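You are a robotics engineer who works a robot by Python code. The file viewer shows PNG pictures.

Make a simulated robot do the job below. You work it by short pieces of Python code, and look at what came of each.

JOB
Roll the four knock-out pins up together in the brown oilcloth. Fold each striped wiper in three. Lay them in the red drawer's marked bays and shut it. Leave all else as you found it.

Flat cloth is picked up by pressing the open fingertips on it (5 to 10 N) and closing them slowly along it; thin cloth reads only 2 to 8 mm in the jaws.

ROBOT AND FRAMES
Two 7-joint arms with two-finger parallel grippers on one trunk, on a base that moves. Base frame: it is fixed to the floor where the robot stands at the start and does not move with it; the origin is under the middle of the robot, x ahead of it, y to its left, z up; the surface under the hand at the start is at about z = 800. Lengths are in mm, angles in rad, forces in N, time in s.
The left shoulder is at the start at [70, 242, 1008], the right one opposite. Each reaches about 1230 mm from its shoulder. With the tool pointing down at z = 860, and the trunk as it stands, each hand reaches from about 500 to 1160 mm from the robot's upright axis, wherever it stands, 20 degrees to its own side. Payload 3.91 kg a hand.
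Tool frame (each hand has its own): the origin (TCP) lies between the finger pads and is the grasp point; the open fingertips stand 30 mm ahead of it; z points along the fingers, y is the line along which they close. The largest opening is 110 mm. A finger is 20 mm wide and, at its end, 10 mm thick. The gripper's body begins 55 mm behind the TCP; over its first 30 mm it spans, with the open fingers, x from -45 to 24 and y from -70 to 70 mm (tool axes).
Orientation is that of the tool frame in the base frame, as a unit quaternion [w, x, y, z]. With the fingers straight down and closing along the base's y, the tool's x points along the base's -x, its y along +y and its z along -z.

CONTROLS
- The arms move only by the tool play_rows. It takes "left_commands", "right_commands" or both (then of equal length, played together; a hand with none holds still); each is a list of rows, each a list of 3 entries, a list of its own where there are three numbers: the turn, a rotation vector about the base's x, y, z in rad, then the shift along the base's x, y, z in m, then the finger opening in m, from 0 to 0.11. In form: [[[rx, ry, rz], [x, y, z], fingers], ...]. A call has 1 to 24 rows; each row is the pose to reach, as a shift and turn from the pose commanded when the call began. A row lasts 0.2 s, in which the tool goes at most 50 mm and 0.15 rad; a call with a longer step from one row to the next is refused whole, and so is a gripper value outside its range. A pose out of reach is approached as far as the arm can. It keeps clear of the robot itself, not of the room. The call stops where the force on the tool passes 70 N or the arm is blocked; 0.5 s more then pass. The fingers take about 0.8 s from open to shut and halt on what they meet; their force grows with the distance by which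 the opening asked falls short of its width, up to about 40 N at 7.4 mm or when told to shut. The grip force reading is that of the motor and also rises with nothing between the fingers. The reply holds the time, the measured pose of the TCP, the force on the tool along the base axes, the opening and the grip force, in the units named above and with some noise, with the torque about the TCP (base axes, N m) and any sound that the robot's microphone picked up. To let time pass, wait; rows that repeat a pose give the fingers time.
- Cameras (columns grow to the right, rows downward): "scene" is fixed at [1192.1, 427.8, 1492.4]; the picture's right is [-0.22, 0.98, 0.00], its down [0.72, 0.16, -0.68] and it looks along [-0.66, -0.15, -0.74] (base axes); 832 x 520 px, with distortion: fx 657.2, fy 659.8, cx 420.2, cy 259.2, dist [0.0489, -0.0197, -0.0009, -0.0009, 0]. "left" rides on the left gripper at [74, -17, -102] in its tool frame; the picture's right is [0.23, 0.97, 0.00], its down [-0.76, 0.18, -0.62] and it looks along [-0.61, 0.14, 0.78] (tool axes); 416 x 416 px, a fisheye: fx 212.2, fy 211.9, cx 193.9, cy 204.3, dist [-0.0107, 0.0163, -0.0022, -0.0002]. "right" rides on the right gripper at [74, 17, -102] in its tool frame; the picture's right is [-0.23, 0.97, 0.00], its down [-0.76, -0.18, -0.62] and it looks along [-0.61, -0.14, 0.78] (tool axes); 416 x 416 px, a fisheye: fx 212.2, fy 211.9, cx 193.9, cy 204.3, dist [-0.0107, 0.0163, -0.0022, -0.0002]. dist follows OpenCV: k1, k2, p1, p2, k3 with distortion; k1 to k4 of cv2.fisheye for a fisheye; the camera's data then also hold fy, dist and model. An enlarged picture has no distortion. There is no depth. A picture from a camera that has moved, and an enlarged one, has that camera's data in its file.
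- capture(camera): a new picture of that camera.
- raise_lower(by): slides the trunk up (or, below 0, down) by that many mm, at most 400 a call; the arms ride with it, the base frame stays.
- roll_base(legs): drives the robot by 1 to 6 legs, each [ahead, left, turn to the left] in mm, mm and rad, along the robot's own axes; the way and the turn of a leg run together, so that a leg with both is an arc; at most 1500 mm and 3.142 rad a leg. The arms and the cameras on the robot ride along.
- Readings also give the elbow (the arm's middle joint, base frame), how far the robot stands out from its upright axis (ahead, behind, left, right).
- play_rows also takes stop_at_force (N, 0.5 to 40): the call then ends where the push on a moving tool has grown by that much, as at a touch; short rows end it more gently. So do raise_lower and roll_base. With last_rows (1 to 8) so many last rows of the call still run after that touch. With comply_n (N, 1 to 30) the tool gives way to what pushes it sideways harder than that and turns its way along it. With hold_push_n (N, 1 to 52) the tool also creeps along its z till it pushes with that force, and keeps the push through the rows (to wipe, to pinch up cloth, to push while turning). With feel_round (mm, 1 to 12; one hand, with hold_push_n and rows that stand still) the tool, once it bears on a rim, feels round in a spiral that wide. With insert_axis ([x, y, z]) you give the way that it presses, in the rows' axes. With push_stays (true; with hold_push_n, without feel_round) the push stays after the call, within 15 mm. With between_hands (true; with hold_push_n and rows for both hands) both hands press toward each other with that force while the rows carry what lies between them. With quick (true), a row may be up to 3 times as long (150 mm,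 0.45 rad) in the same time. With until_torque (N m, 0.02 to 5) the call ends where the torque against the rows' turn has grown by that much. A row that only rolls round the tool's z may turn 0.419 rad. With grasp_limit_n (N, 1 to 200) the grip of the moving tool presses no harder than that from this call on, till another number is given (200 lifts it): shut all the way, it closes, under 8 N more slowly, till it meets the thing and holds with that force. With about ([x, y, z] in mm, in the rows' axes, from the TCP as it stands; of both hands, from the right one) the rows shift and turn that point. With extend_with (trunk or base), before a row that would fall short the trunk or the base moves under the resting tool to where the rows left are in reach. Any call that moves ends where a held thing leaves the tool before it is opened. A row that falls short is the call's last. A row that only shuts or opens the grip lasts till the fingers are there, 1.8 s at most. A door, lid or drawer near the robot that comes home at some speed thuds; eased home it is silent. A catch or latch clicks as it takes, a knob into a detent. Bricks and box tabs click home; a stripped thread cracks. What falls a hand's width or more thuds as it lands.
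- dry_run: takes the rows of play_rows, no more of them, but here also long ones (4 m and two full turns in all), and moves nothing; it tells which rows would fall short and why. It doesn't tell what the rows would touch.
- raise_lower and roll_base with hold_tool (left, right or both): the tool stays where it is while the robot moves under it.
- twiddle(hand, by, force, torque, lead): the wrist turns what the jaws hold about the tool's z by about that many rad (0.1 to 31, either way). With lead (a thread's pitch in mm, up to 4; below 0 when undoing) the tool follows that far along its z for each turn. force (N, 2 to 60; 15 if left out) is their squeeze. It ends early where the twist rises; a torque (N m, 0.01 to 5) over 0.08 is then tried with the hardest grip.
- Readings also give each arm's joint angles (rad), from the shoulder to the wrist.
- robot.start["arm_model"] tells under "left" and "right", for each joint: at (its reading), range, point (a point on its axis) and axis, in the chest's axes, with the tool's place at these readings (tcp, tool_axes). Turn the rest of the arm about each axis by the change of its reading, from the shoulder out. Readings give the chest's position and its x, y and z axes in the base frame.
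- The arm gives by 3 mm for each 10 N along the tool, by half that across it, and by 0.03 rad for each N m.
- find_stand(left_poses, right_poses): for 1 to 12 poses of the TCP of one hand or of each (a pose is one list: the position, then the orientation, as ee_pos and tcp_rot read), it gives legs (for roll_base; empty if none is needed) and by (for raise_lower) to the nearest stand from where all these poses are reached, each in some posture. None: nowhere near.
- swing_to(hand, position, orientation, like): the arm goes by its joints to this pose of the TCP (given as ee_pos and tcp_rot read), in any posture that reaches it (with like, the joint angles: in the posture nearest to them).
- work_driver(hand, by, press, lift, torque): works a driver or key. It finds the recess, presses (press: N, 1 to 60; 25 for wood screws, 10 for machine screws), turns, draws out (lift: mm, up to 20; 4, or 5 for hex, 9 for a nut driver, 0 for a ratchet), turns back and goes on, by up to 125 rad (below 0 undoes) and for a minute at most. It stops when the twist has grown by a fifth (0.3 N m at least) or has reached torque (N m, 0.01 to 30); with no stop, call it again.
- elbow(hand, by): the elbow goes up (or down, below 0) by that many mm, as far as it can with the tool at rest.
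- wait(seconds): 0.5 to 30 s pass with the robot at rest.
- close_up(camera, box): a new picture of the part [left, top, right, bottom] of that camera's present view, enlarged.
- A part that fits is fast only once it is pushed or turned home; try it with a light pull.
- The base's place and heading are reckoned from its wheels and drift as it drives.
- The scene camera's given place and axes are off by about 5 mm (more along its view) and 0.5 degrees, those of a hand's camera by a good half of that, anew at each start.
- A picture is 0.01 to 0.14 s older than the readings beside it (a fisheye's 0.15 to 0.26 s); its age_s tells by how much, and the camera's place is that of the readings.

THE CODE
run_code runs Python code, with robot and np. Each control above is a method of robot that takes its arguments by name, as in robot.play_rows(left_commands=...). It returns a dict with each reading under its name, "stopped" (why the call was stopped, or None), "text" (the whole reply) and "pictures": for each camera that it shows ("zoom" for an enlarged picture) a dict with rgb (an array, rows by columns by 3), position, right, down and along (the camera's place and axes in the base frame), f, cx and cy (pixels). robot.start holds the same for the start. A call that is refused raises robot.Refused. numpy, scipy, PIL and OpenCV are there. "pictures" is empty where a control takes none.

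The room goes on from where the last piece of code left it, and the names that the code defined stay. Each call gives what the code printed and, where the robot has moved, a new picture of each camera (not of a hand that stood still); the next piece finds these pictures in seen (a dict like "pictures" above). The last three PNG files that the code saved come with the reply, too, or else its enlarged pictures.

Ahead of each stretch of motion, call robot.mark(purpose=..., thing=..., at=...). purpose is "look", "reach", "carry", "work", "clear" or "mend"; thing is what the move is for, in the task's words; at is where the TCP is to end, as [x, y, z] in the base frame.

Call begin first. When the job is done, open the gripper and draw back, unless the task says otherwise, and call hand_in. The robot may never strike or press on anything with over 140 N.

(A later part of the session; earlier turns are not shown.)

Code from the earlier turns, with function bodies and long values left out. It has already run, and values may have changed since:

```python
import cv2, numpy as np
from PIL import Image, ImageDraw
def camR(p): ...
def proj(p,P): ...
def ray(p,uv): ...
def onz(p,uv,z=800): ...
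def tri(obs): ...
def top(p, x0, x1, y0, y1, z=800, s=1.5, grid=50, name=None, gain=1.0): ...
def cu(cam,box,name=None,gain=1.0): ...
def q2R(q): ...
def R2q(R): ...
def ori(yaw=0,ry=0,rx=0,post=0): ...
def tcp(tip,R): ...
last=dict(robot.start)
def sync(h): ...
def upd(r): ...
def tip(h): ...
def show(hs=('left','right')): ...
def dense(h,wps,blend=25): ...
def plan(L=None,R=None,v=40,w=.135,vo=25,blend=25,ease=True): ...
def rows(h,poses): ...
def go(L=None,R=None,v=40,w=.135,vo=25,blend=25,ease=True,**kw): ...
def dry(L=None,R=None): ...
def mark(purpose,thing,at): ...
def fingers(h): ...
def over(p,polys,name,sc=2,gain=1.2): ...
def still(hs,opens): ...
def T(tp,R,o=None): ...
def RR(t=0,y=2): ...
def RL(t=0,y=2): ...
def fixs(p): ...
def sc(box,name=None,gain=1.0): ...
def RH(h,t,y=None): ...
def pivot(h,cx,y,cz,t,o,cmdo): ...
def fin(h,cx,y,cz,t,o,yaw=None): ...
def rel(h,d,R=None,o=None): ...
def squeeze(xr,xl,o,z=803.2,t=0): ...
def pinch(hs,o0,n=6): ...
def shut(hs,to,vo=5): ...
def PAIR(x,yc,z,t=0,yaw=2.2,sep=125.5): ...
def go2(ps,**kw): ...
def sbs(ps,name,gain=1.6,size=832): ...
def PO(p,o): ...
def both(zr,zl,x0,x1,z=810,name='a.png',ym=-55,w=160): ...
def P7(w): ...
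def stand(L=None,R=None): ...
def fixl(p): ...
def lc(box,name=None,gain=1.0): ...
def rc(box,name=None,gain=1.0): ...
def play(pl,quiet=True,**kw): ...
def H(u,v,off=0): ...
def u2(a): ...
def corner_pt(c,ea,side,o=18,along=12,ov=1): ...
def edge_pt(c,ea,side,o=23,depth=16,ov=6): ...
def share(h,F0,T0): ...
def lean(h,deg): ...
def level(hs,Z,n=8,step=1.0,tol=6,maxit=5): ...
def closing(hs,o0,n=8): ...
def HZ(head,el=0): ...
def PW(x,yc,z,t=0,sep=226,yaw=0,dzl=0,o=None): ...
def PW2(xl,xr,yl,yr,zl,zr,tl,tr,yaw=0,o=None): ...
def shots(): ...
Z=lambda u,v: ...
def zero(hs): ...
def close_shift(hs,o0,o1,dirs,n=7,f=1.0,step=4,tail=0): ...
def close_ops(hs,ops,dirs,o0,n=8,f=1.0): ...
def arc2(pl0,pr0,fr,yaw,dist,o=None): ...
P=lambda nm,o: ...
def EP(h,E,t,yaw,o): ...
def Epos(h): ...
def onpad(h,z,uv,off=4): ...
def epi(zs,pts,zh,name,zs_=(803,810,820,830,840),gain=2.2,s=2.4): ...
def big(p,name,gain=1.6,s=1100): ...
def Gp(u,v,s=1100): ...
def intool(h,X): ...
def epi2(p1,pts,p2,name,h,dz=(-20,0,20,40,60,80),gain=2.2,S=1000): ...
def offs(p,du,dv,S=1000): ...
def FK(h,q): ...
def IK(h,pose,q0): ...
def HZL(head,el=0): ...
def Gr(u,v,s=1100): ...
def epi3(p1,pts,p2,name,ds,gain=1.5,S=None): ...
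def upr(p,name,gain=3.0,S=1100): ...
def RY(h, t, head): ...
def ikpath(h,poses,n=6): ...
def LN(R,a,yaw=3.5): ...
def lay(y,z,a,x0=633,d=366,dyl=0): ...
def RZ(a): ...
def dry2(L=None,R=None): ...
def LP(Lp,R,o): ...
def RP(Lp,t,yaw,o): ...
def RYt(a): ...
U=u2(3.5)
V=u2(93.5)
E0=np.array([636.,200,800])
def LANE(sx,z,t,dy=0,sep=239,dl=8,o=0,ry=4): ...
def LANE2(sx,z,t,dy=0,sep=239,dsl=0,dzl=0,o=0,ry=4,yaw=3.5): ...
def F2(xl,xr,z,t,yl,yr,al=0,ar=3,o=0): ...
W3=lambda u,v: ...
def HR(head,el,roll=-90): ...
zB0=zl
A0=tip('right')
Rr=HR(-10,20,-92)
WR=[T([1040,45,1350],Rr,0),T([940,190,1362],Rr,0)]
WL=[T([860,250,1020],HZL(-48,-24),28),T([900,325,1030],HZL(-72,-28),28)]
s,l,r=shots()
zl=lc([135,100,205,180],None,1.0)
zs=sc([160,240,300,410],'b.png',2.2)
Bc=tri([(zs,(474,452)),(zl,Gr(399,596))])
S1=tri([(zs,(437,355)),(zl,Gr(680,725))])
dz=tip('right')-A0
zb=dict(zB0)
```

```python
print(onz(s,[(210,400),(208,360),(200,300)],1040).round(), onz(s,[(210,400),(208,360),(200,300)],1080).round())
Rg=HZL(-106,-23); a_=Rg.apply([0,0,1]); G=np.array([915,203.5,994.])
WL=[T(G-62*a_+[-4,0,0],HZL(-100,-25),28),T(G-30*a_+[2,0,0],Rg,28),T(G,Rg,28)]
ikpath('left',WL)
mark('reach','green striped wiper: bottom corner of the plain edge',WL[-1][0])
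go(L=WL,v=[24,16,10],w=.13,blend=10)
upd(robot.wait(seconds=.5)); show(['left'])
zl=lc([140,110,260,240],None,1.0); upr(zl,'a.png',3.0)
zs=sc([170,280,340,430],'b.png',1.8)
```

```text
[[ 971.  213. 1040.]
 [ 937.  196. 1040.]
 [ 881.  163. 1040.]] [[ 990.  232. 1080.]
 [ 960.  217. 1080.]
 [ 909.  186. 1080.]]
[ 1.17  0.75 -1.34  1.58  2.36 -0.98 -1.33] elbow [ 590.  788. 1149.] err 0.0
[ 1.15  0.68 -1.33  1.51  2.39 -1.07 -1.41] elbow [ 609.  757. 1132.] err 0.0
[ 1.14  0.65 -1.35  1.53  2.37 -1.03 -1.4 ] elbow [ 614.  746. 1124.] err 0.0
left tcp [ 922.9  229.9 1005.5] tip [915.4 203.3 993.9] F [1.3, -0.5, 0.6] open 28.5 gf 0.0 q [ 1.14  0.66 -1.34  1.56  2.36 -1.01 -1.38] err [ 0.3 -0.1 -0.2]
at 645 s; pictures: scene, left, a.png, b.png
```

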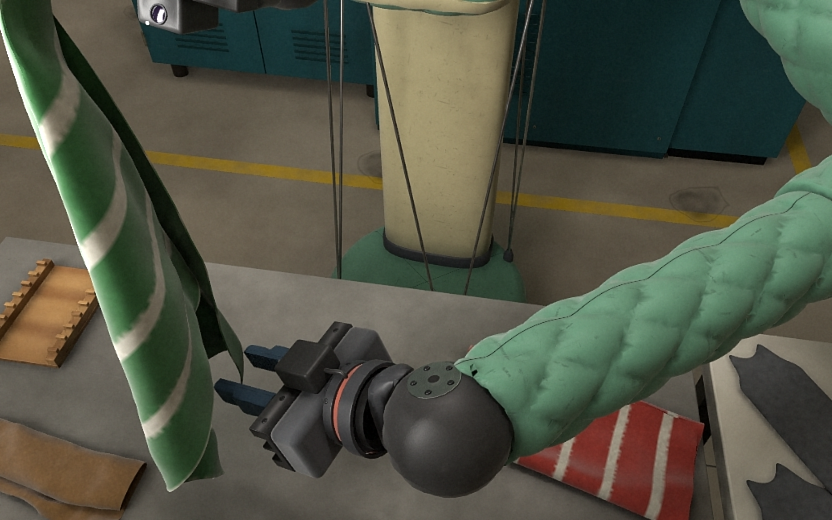

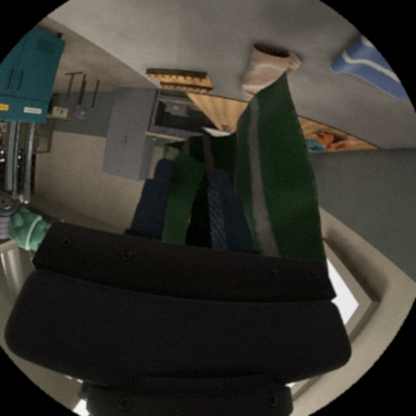

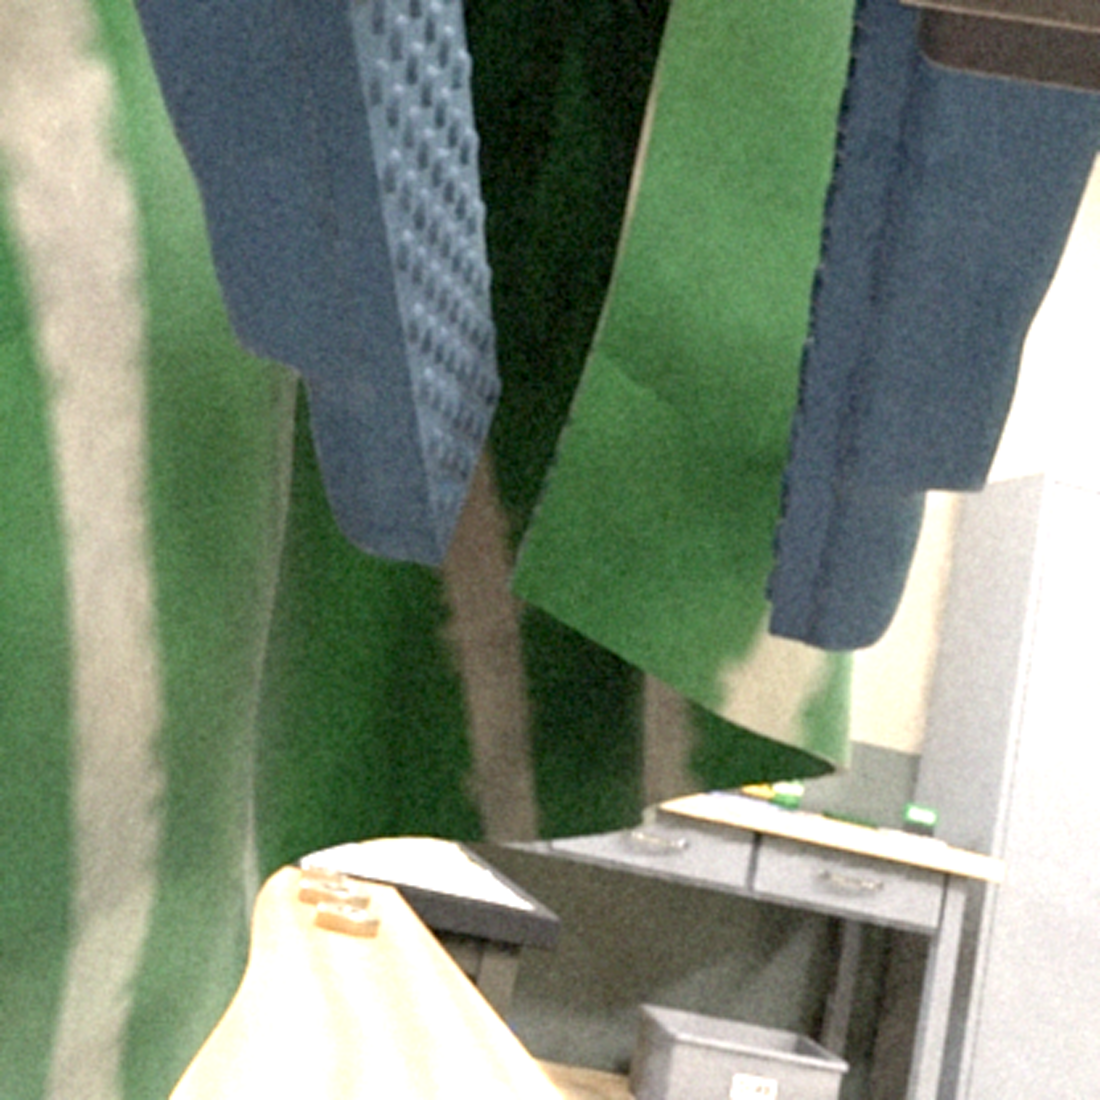

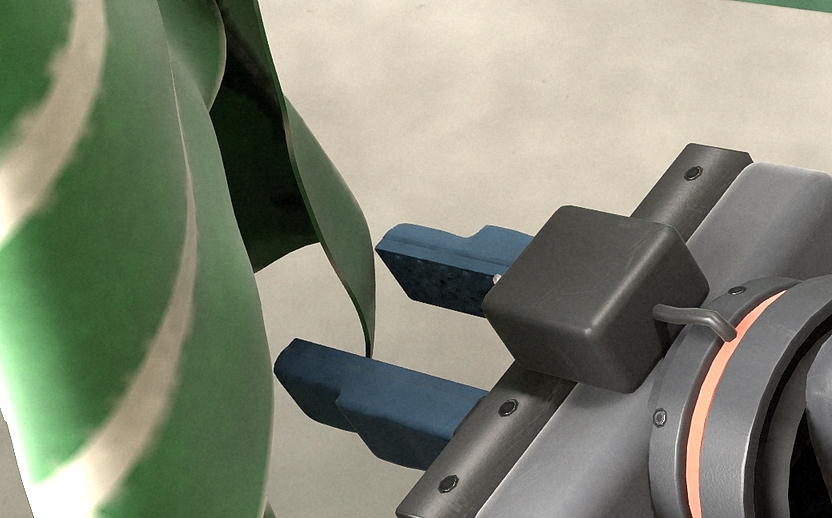

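```python
Rg2=HZL(-112,-23)
go(L=[T(G+5*a_,Rg2,20),T(G+6*a_,Rg2,0)],v=5,vo=8,ease=False); go(L=[(None,None,0)],ease=False)
show(['left']); print('dist',np.linalg.norm(tip('left')-tip('right')))
# right: finger axis along the plain edge, pad plane upright; left: fingers along the short direction
WR=[T([950,200,1350],HR(-35,-25),0),T([965,230,1300],HR(-85,-72),0),T([985,290,1220],HR(-140,-76),0),T([990,345,1125],HR(-176.5,-60),0)]
WL=[T([850,230,1020],HZL(-85,-38),0),T([760,270,1045],HZL(-55,-55),0),T([675,300,1090],HZL(-25,-75),0),T([640,324,1120],HZL(3.5,-88),0)]
for a,b in zip(WL,WR): print(np.round(np.linalg.norm((a[0]+30*a[1].apply([0,0,1]))-(b[0]+30*b[1].apply([0,0,1])))), 'R wrist',np.round(b[0]-190*b[1].apply([0,0,1])),'L wrist',np.round(a[0]-190*a[1].apply([0,0,1])))
ikpath('left',WL); ikpath('right',WR); print(dry2(WL,WR))
```

```text
left tcp [ 924.5  223.5 1003.1] tip [914.1 197.9 991.5] F [1.6, -0.3, 0.5] open 1.9 gf 40.1 q [ 1.15  0.62 -1.35  1.5   2.39 -1.13 -1.44] err [ 0.7 -0.3 -0.3]
dist 370.75613226773527
346.0 R wrist [ 787.  314. 1443.] L wrist [ 835.  403. 1155.]
330.0 R wrist [ 959.  298. 1509.] L wrist [ 688.  373. 1225.]
336.0 R wrist [1026.  324. 1433.] L wrist [ 623.  324. 1303.]
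351.0 R wrist [1100.  352. 1316.] L wrist [ 632.  324. 1340.]
[ 1.36  0.85 -1.6   1.94  1.89 -0.64 -0.67] elbow [ 577.  826. 1225.] err 0.0
[ 1.5   0.93 -1.67  2.3   1.14 -0.93  0.53] elbow [ 555.  853. 1276.] err 0.0
[ 1.64  0.84 -1.64  2.42  1.34 -1.41  1.16] elbow [ 589.  823. 1328.] err 0.0
[ 1.69  0.84 -1.61  2.4   1.62 -1.55  1.62] elbow [ 588.  822. 1350.] err 0.0
[ 1.89  0.32 -1.66  1.82  0.81 -2.01 -1.28] elbow [ 705. -179. 1463.] err 0.0
[ 1.8   0.25 -1.51  1.37  1.6  -2.   -0.56] elbow [ 725. -137. 1426.] err 0.0
[ 1.69  0.15 -1.5   1.17  1.73 -1.92  0.36] elbow [ 741.  -83. 1369.] err 0.0
[ 1.56 -0.01 -1.51  0.85  1.91 -1.96  0.88] elbow [ 745.   -1. 1298.] err 0.0
every row is in reach
at 647 s; pictures: scene, left
```

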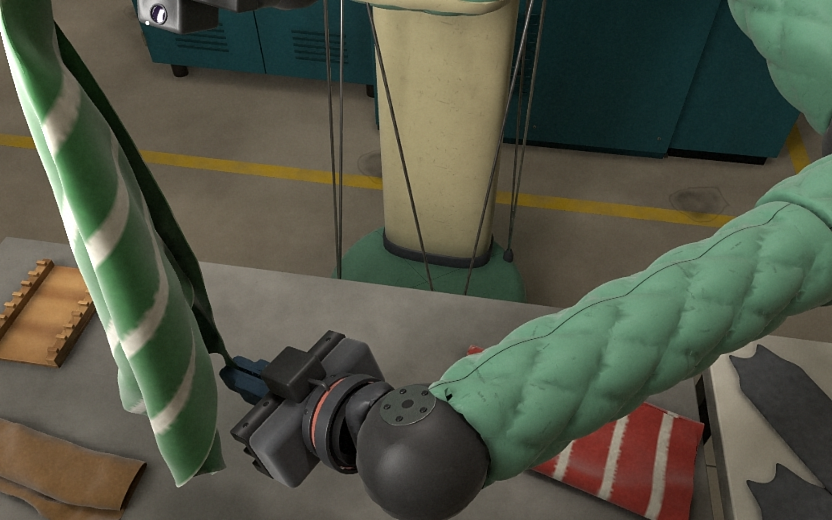

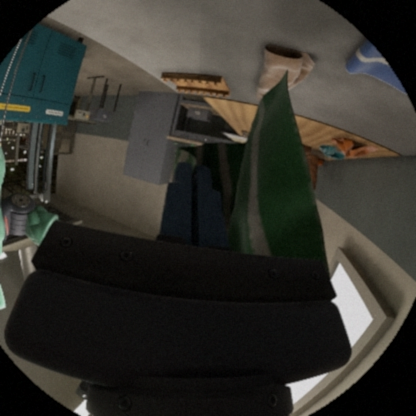

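```python
WR=[T([950,180,1345],HR(-33,-28),0),T([965,170,1290],HR(-85,-76),0),T([990,200,1205],LN(HR(-140,-78),-5),0),T([1000,265,1118],LN(HR(-176.5,-62),-14),0)]
WL=[T([850,205,1015],HZL(-85,-38),0),T([755,205,1040],HZL(-55,-55),0),T([665,215,1085],LN(HZL(-25,-75),-5),0),T([628,242,1112],LN(HZL(3.5,-88),-14),0)]
for a,b in zip(WL,WR): print(np.round(np.linalg.norm((a[0]+30*a[1].apply([0,0,1]))-(b[0]+30*b[1].apply([0,0,1])))), 'R wrist',np.round(b[0]-190*b[1].apply([0,0,1])),'L wrist',np.round(a[0]-190*a[1].apply([0,0,1])))
t_=dry2(WL,WR); print(t_)
if 'every row' in t_:
    mark('carry','green striped wiper: spread it between the hands',WL[-1][0])
    go(L=WL,R=WR,v=32,w=.14)
    upd(robot.wait(seconds=.8)); show()
    s,l,r=shots()
    Image.fromarray(cv2.resize(s['rgb'],None,fx=1.8,fy=1.8,interpolation=cv2.INTER_CUBIC)).save('a.png'); sbs([l,r],'b.png')
```

```text
346.0 R wrist [ 787.  286. 1448.] L wrist [ 835.  378. 1150.]
328.0 R wrist [ 960.  223. 1503.] L wrist [ 683.  308. 1220.]
347.0 R wrist [1026.  211. 1422.] L wrist [ 615.  220. 1299.]
373.0 R wrist [1106.  224. 1306.] L wrist [ 624.  188. 1325.]
every row is in reach
left tcp [ 627.8  234.5 1141.2] tip [ 628.4  241.8 1112.1] F [1.1, 0.3, 0.1] open 1.9 gf 40.0 q [ 1.82  0.5  -1.75  2.32  1.71 -1.63  1.84] err [ 0.4 -0.2  0.1]
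right tcp [1013.3  259.9 1143.7] tip [ 998.9  265.2 1117.9] F [-0.6, -0.6, -0.2] open 1.9 gf 39.8 q [ 1.67  0.22 -1.74  1.08  2.22 -1.68  0.73] err [-1.1  0.4 -0. ]
at 655 s; pictures: scene, right, left, a.png, b.png
```

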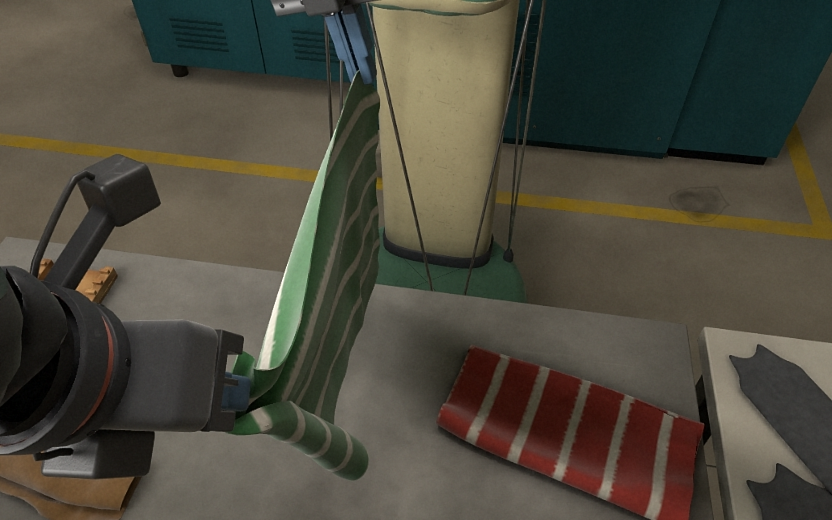

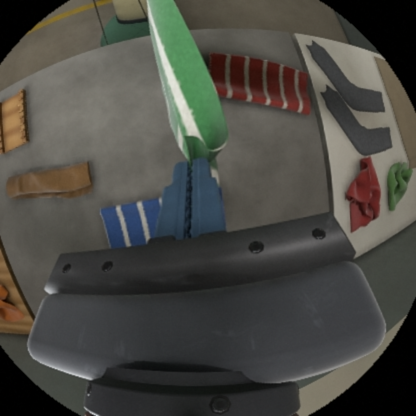

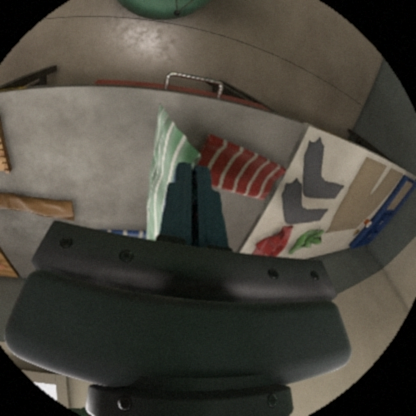

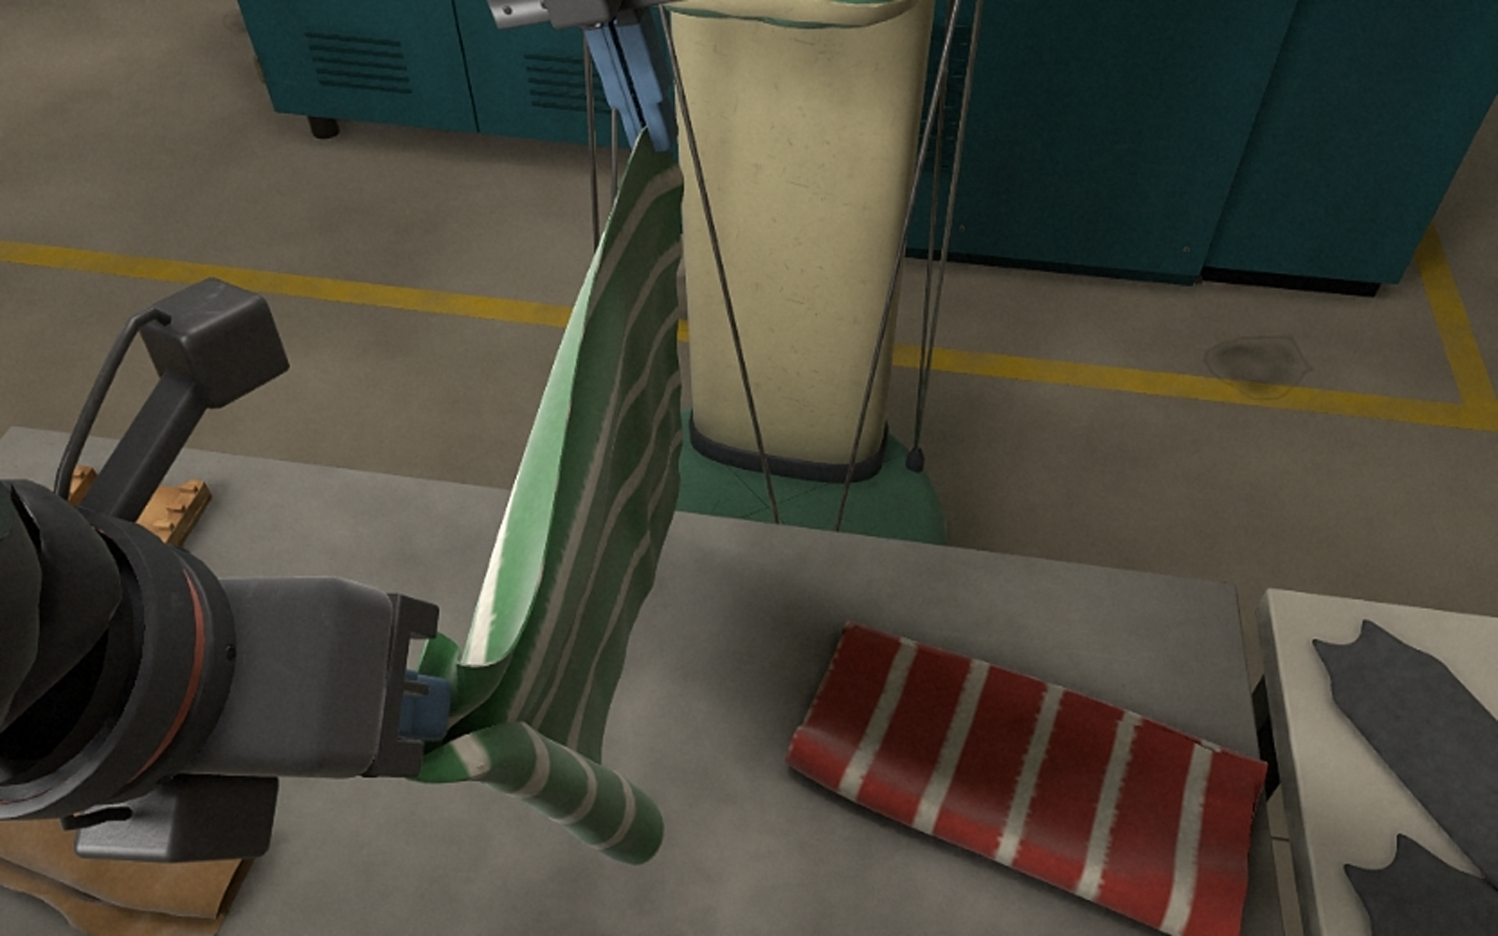

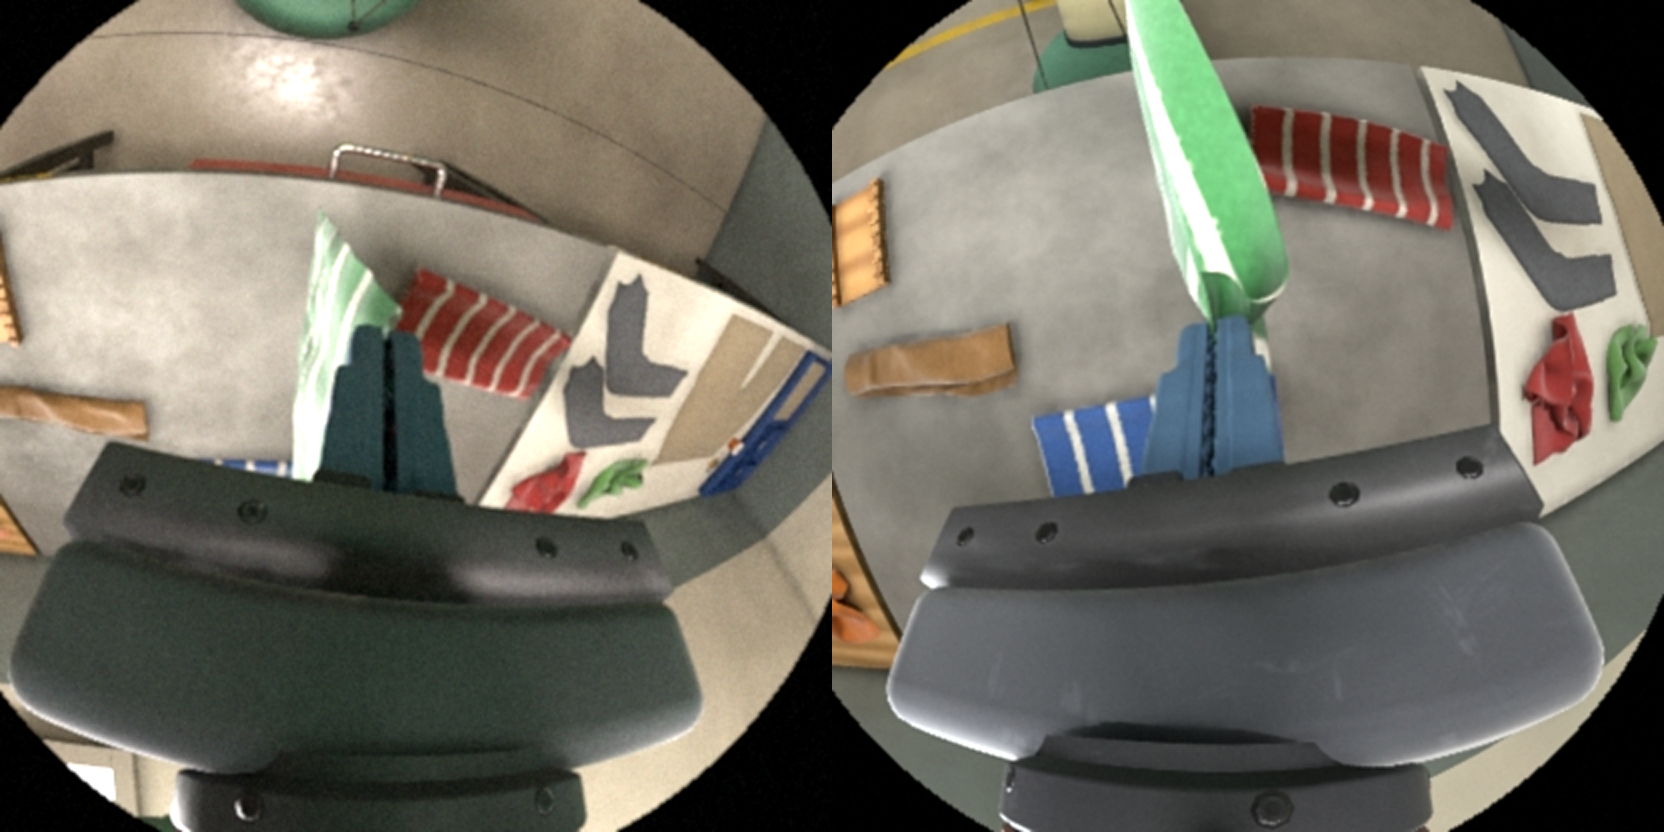

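```python
def layg(y,z,a,x0=614,d=384,dzr=-18,dyr=0,el=-54):
    pl_=np.array([x0-(y-340)*.061,y,z]); pr_=pl_+u2(3.5)*d+[0,dyr,dzr]
    return T(pl_,LN(HZL(3.5,-90),-a),0),T(pr_,LN(HR(-176.5,el),-a*.9),0)
p=layg(352,1088,14)
print(dry2([p[0]],[p[1]]),np.round(p[1][0]-190*p[1][1].apply([0,0,1])))
mark('carry','green striped wiper: lay it flat with a short edge over the bench front',p[0][0])
go2([p],v=22,w=.1)
upd(robot.wait(seconds=1.2)); show()
s,l,r=shots()
Image.fromarray(cv2.resize(s['rgb'],None,fx=1.8,fy=1.8,interpolation=cv2.INTER_CUBIC)).save('a.png'); sbs([l,r],'b.png')
```

```text
every row is in reach [1128.  345. 1244.]
left tcp [ 614.4  345.1 1116.8] tip [ 613.9  352.5 1087.7] F [2.5, 1.0, 0.1] open 1.9 gf 40.5 q [ 1.81  0.75 -1.81  2.43  1.65 -1.64  1.72] err [ 0.7  0.3 -0.3]
right tcp [1013.2  372.1 1093.6] tip [ 995.3  376.2 1069.9] F [-1.6, -0.7, 0.0] open 1.9 gf 39.7 q [ 1.58 -0.03 -1.74  0.77  2.26 -1.79  0.69] err [-1.3  0.9 -0.1]
at 658 s; pictures: scene, right, left, a.png, b.png
```

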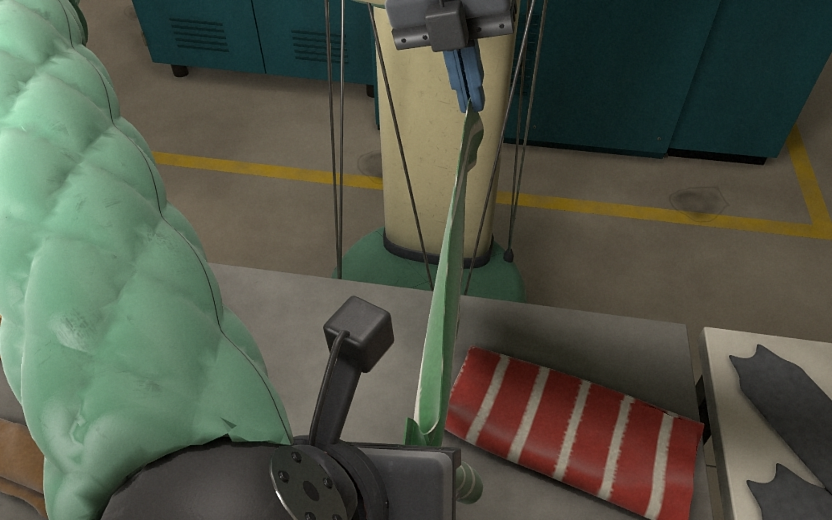

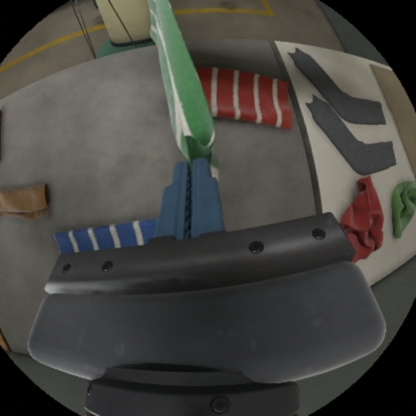

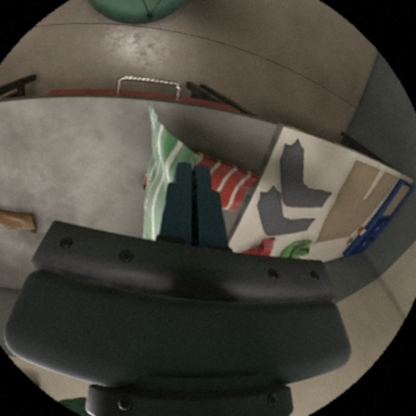

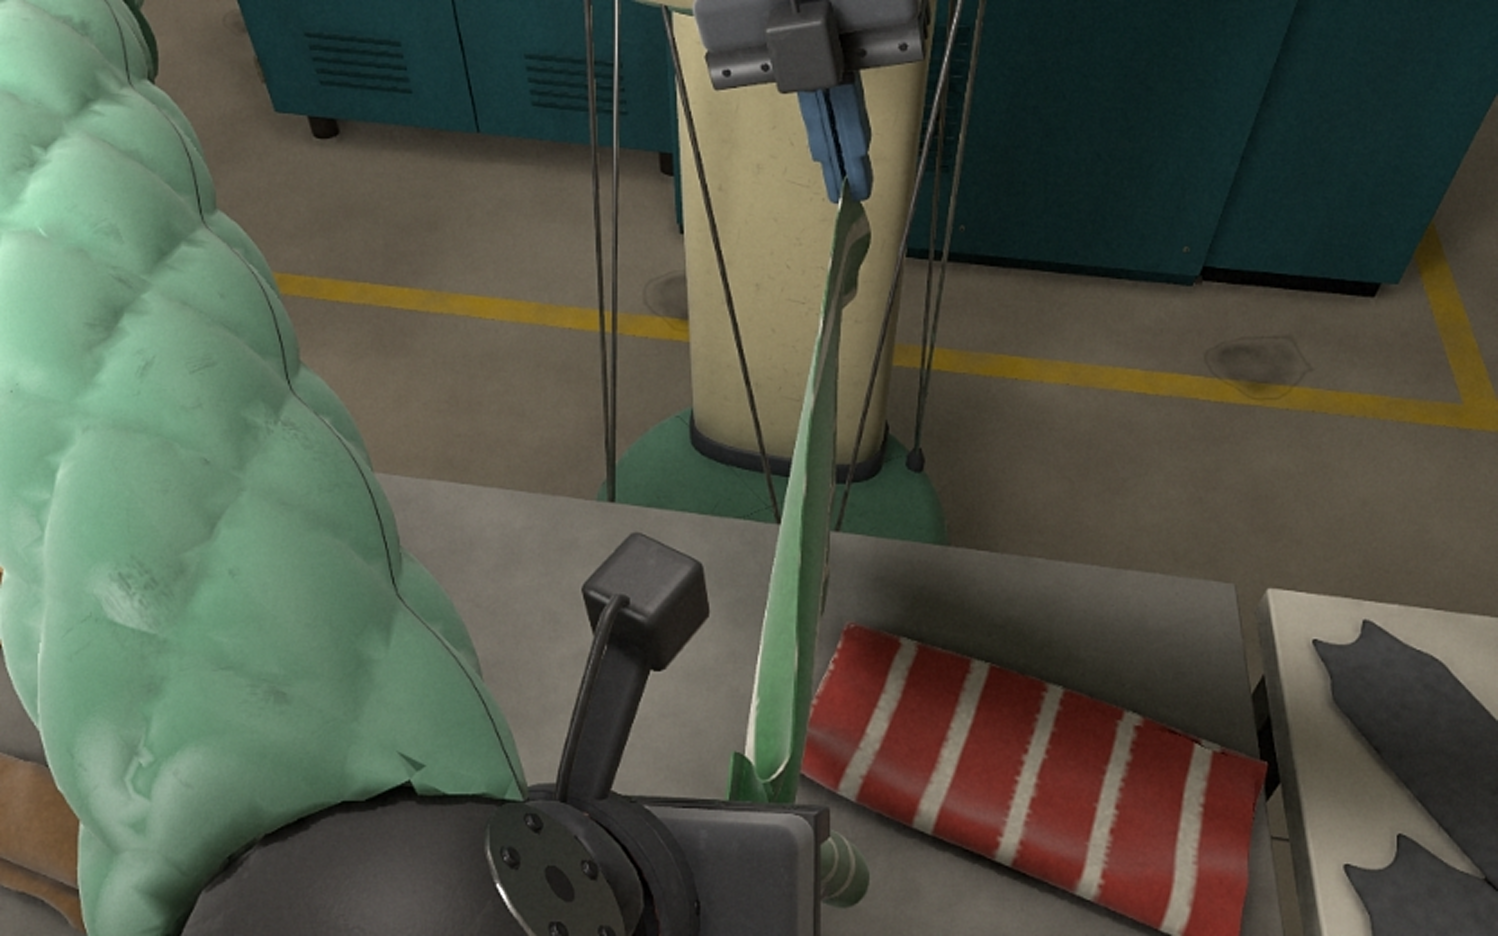

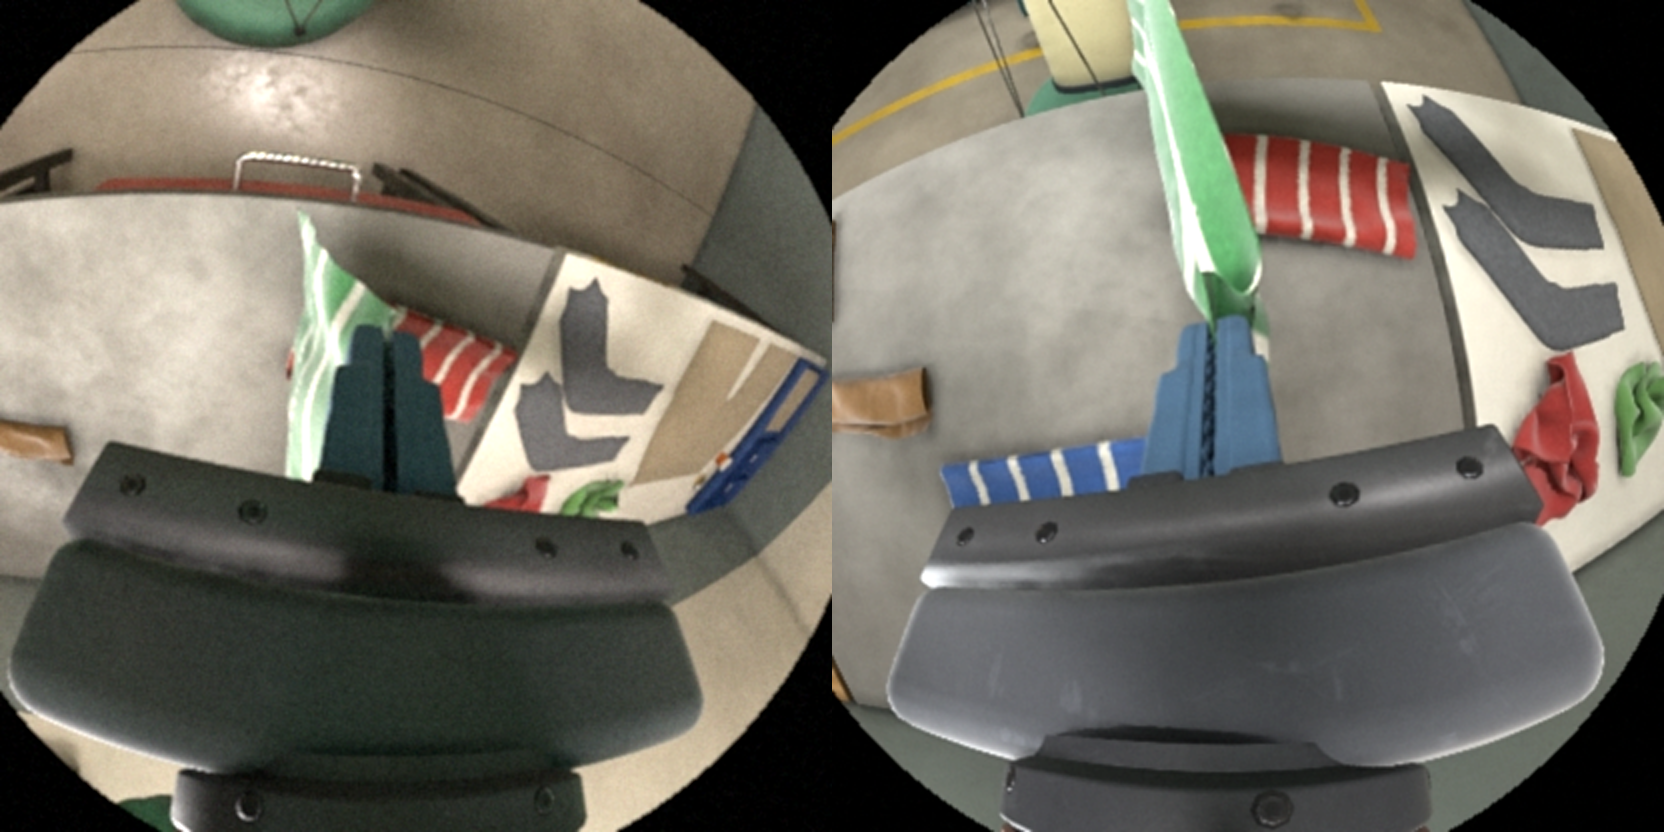

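```python
import inspect
s,l,r=shots()
show()
Image.fromarray(cv2.resize(s['rgb'],None,fx=2,fy=2,interpolation=cv2.INTER_CUBIC)).save('s.png')
sbs([l,r],'h.png',gain=1.6)
print(E0,U,V)
```

```text
left tcp [ 614.4  345.1 1116.8] tip [ 613.9  352.5 1087.7] F [2.5, 1.0, 0.1] open 1.9 gf 40.5 q [ 1.81  0.75 -1.81  2.43  1.65 -1.64  1.72] err [ 0.7  0.3 -0.3]
right tcp [1013.2  372.1 1093.6] tip [ 995.3  376.2 1069.9] F [-1.6, -0.7, 0.0] open 1.9 gf 39.7 q [ 1.58 -0.03 -1.74  0.77  2.26 -1.79  0.69] err [-1.3  0.9 -0.1]
[636. 200. 800.] [0.998 0.061 0.   ] [-0.061  0.998  0.   ]
at 659 s; pictures: s.png, h.png
```

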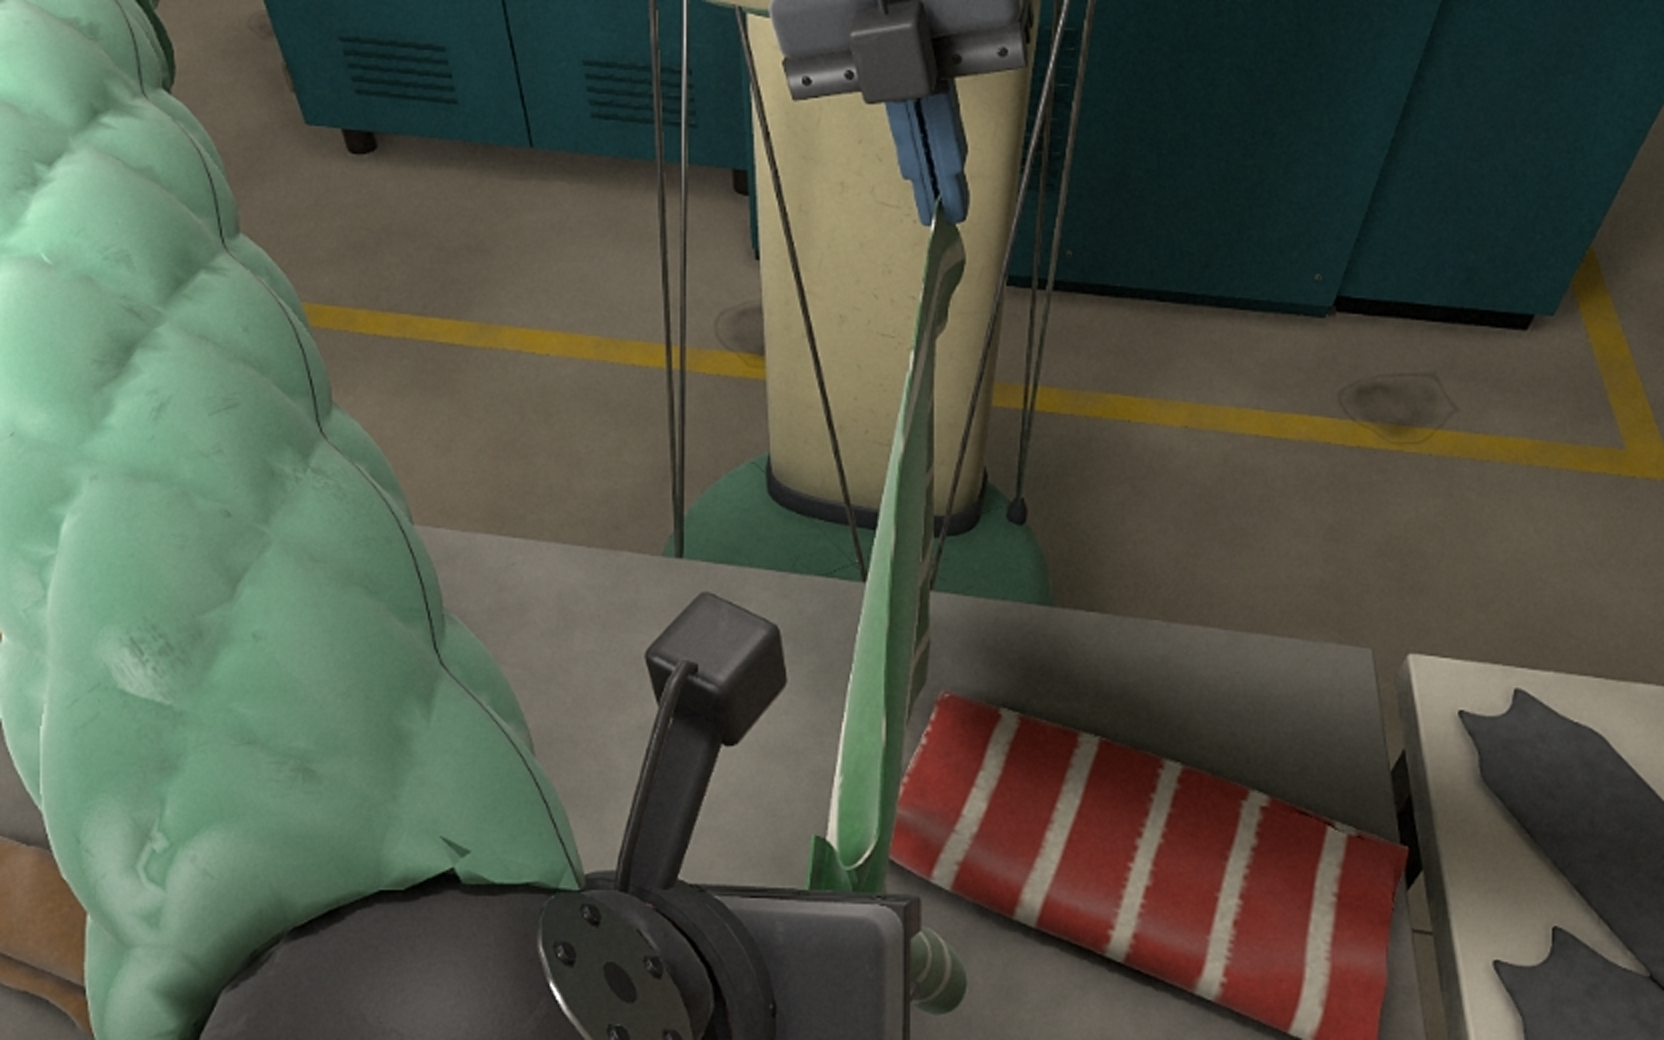

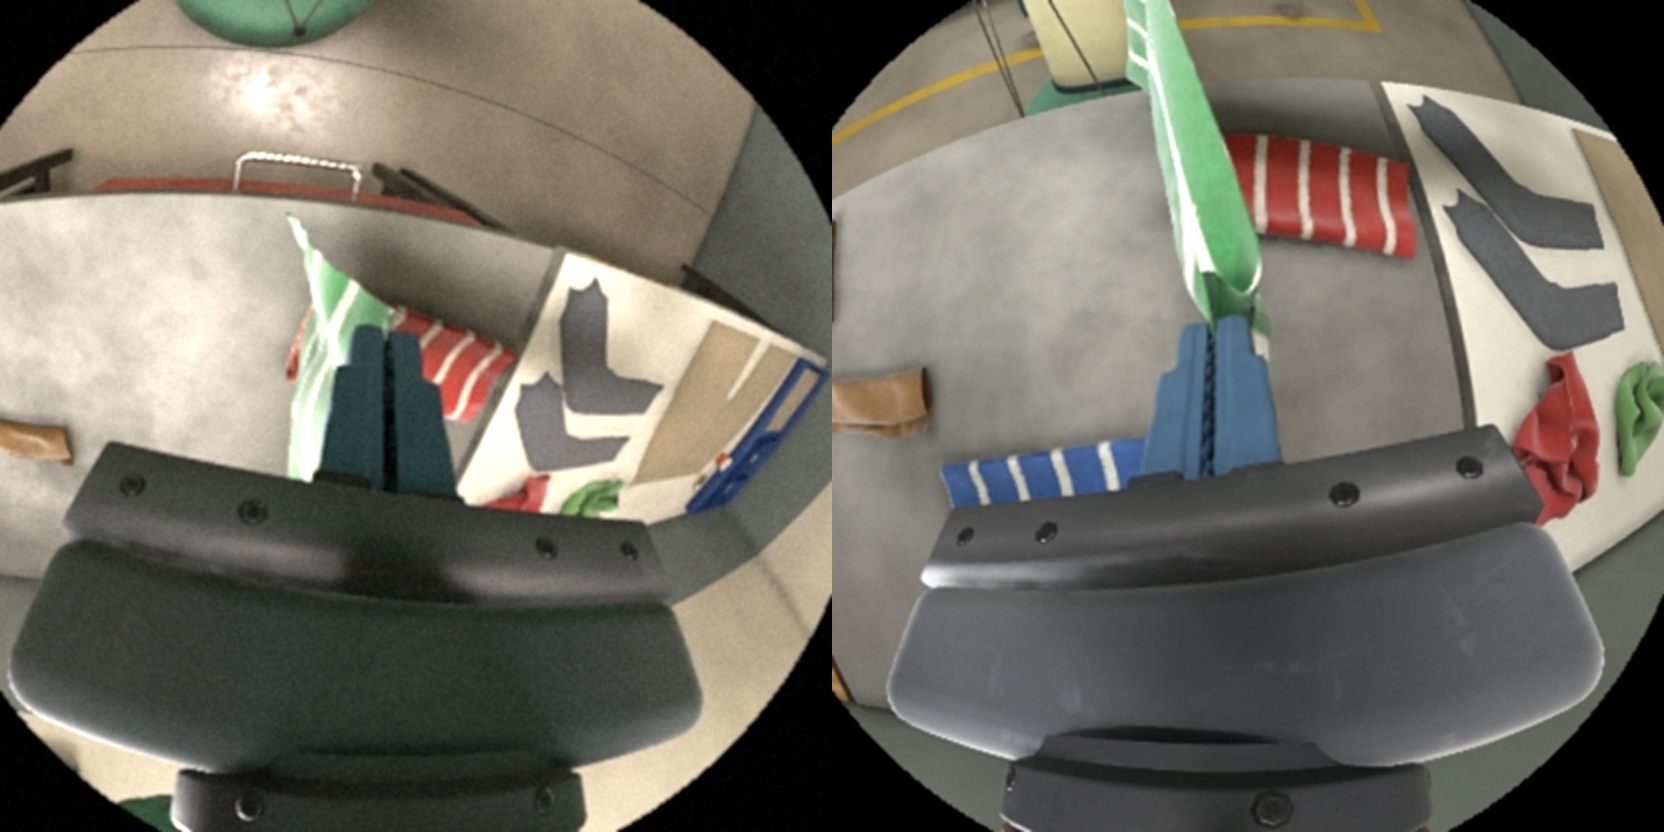

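```python
o=np.array(l['position']); d=ray(l,(145,106.5))[0]
for t in [340,350,360,370,380,390,400]:
    X=o+d*t; print(t,np.round(X),round(np.linalg.norm(X-tip('left'))), np.round(proj(s,X)*2), np.round(proj(r,X)*2))
lc([110,80,230,200],'a.png',1.2)
z=rc([120,0,260,180],'b.png',1.2)
sc([390,90,520,520],'c.png',1.3)
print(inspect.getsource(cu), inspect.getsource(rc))
```

```text
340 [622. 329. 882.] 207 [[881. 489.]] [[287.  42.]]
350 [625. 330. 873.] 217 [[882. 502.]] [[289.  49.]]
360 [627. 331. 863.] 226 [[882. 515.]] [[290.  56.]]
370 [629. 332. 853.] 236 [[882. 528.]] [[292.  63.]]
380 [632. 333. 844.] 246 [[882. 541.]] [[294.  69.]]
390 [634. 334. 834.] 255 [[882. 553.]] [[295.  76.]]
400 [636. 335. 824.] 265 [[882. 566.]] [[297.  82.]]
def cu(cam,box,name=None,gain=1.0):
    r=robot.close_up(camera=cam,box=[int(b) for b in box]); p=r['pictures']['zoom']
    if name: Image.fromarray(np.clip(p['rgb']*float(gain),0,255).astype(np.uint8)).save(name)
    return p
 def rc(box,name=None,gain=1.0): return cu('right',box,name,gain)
at 659 s; pictures: a.png, b.png, c.png
```

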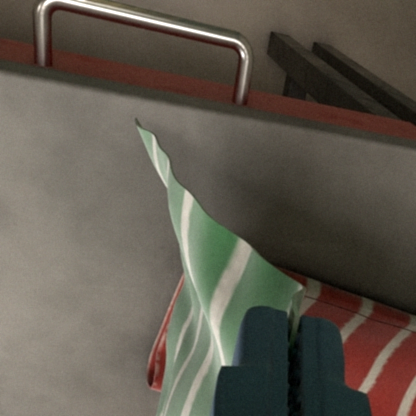

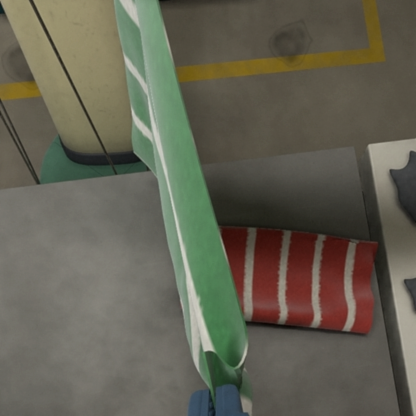

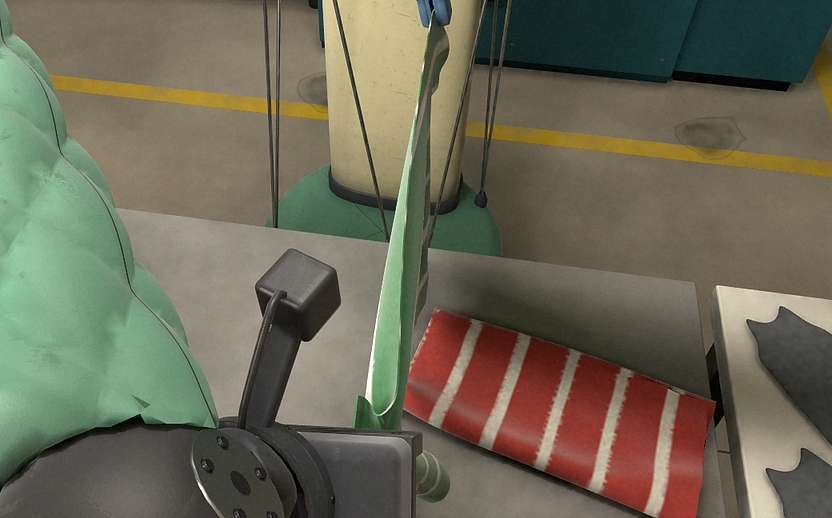

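```python
def lowpts(pose,h):
    p,R,o=pose
    pts=[[x,y,z] for x in(-45,24) for y in(-70,70) for z in(-55,-85)]+[[74+25,0,-102],[74+25,0,-75]]+[[x,y,30] for x in(-10,10) for y in(-10-o/2,10+o/2)]
    W=p+R.apply(pts); i=np.argsort(W[:,2])[:3]; return np.round(W[i]).tolist()
path=[layg(344,1068,18,x0=610),layg(312,1046,24,x0=610,dyr=3),layg(255,990,30,x0=610,dyr=6,dzr=-17),layg(165,905,36,x0=612,dyr=14,dzr=-14,d=382),layg(110,858,40,x0=615,dyr=19,dzr=-10,d=381),layg(68,823,40,x0=617,dyr=22,dzr=0,d=380)]
print(dry2([p[0] for p in path],[p[1] for p in path]))
for p in path[-2:]:
    print(lowpts(p[0],'left')); print(lowpts(p[1],'right'))
ikpath('left',[p[0] for p in path]); ikpath('right',[p[1] for p in path])
```

```text
every row is in reach
[[620.0, 102.0, 852.0], [639.0, 103.0, 852.0], [639.0, 118.0, 864.0]]
[[1018.0, 148.0, 837.0], [1101.0, 76.0, 841.0], [1002.0, 140.0, 847.0]]
[[624.0, 60.0, 817.0], [644.0, 61.0, 817.0], [643.0, 76.0, 829.0]]
[[1021.0, 109.0, 812.0], [1104.0, 37.0, 816.0], [1006.0, 101.0, 822.0]]
[ 1.78  0.69 -1.85  2.41  1.62 -1.66  1.75] elbow [ 634.  764. 1385.] err 0.0
[ 1.75  0.56 -1.89  2.34  1.63 -1.71  1.82] elbow [ 675.  702. 1380.] err 0.0
[ 1.68  0.37 -1.95  2.22  1.61 -1.74  1.9 ] elbow [ 719.  608. 1345.] err 0.0
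[ 1.56  0.13 -2.01  1.98  1.6  -1.76  1.94] elbow [ 744.  482. 1281.] err 0.0
[ 1.49 -0.01 -2.04  1.81  1.6  -1.79  1.92] elbow [ 741.  408. 1243.] err 0.0
[ 1.44 -0.09 -2.06  1.69  1.59 -1.79  1.89] elbow [ 732.  366. 1215.] err 0.0
[ 1.54 -0.02 -1.73  0.76  2.27 -1.77  0.64] elbow [ 744.    7. 1283.] err 0.0
[ 1.51  0.06 -1.71  0.82  2.28 -1.72  0.58] elbow [ 745.  -34. 1264.] err 0.0
[ 1.44  0.15 -1.69  0.86  2.27 -1.67  0.47] elbow [ 740.  -83. 1228.] err 0.0
[ 1.34  0.24 -1.69  0.82  2.26 -1.65  0.28] elbow [ 724. -130. 1179.] err 0.0
[ 1.29  0.26 -1.68  0.75  2.27 -1.67  0.15] elbow [ 715. -144. 1152.] err 0.0
[ 1.27  0.28 -1.69  0.69  2.26 -1.69  0.08] elbow [ 710. -150. 1141.] err 0.0
at 659 s; pictures: scene
```

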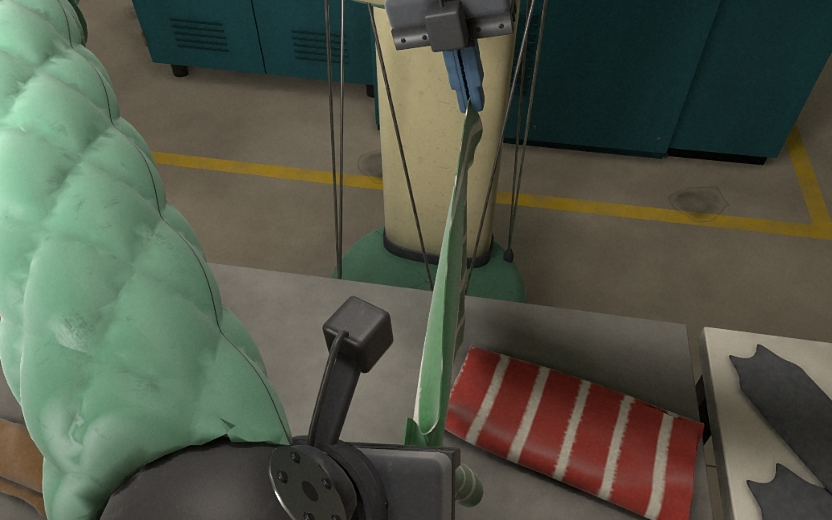

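```python
mark('carry','green striped wiper',path[2][0][0])
go2(path[:3],v=18,w=.08,blend=15)
show()
s,l,r=shots()
Image.fromarray(cv2.resize(s['rgb'],None,fx=2,fy=2,interpolation=cv2.INTER_CUBIC)).save('s.png')
sbs([l,r],'h.png',gain=1.4)
```

```text
left tcp [ 616.4  239.4 1016.4] tip [615.5 254.3 990.4] F [2.0, 1.5, 0.1] open 1.9 gf 40.2 q [ 1.68  0.36 -1.94  2.24  1.62 -1.74  1.93] err [ 0.3 -0.6  0.4]
right tcp [1015.2  274.5  994.3] tip [997.1 284.3 972.5] F [-0.8, -0.4, 0.1] open 1.9 gf 40.8 q [ 1.45  0.18 -1.69  0.92  2.26 -1.65  0.5 ] err [-1.5 -0.  -0.3]
at 662 s; pictures: scene, right, left, s.png, h.png
```

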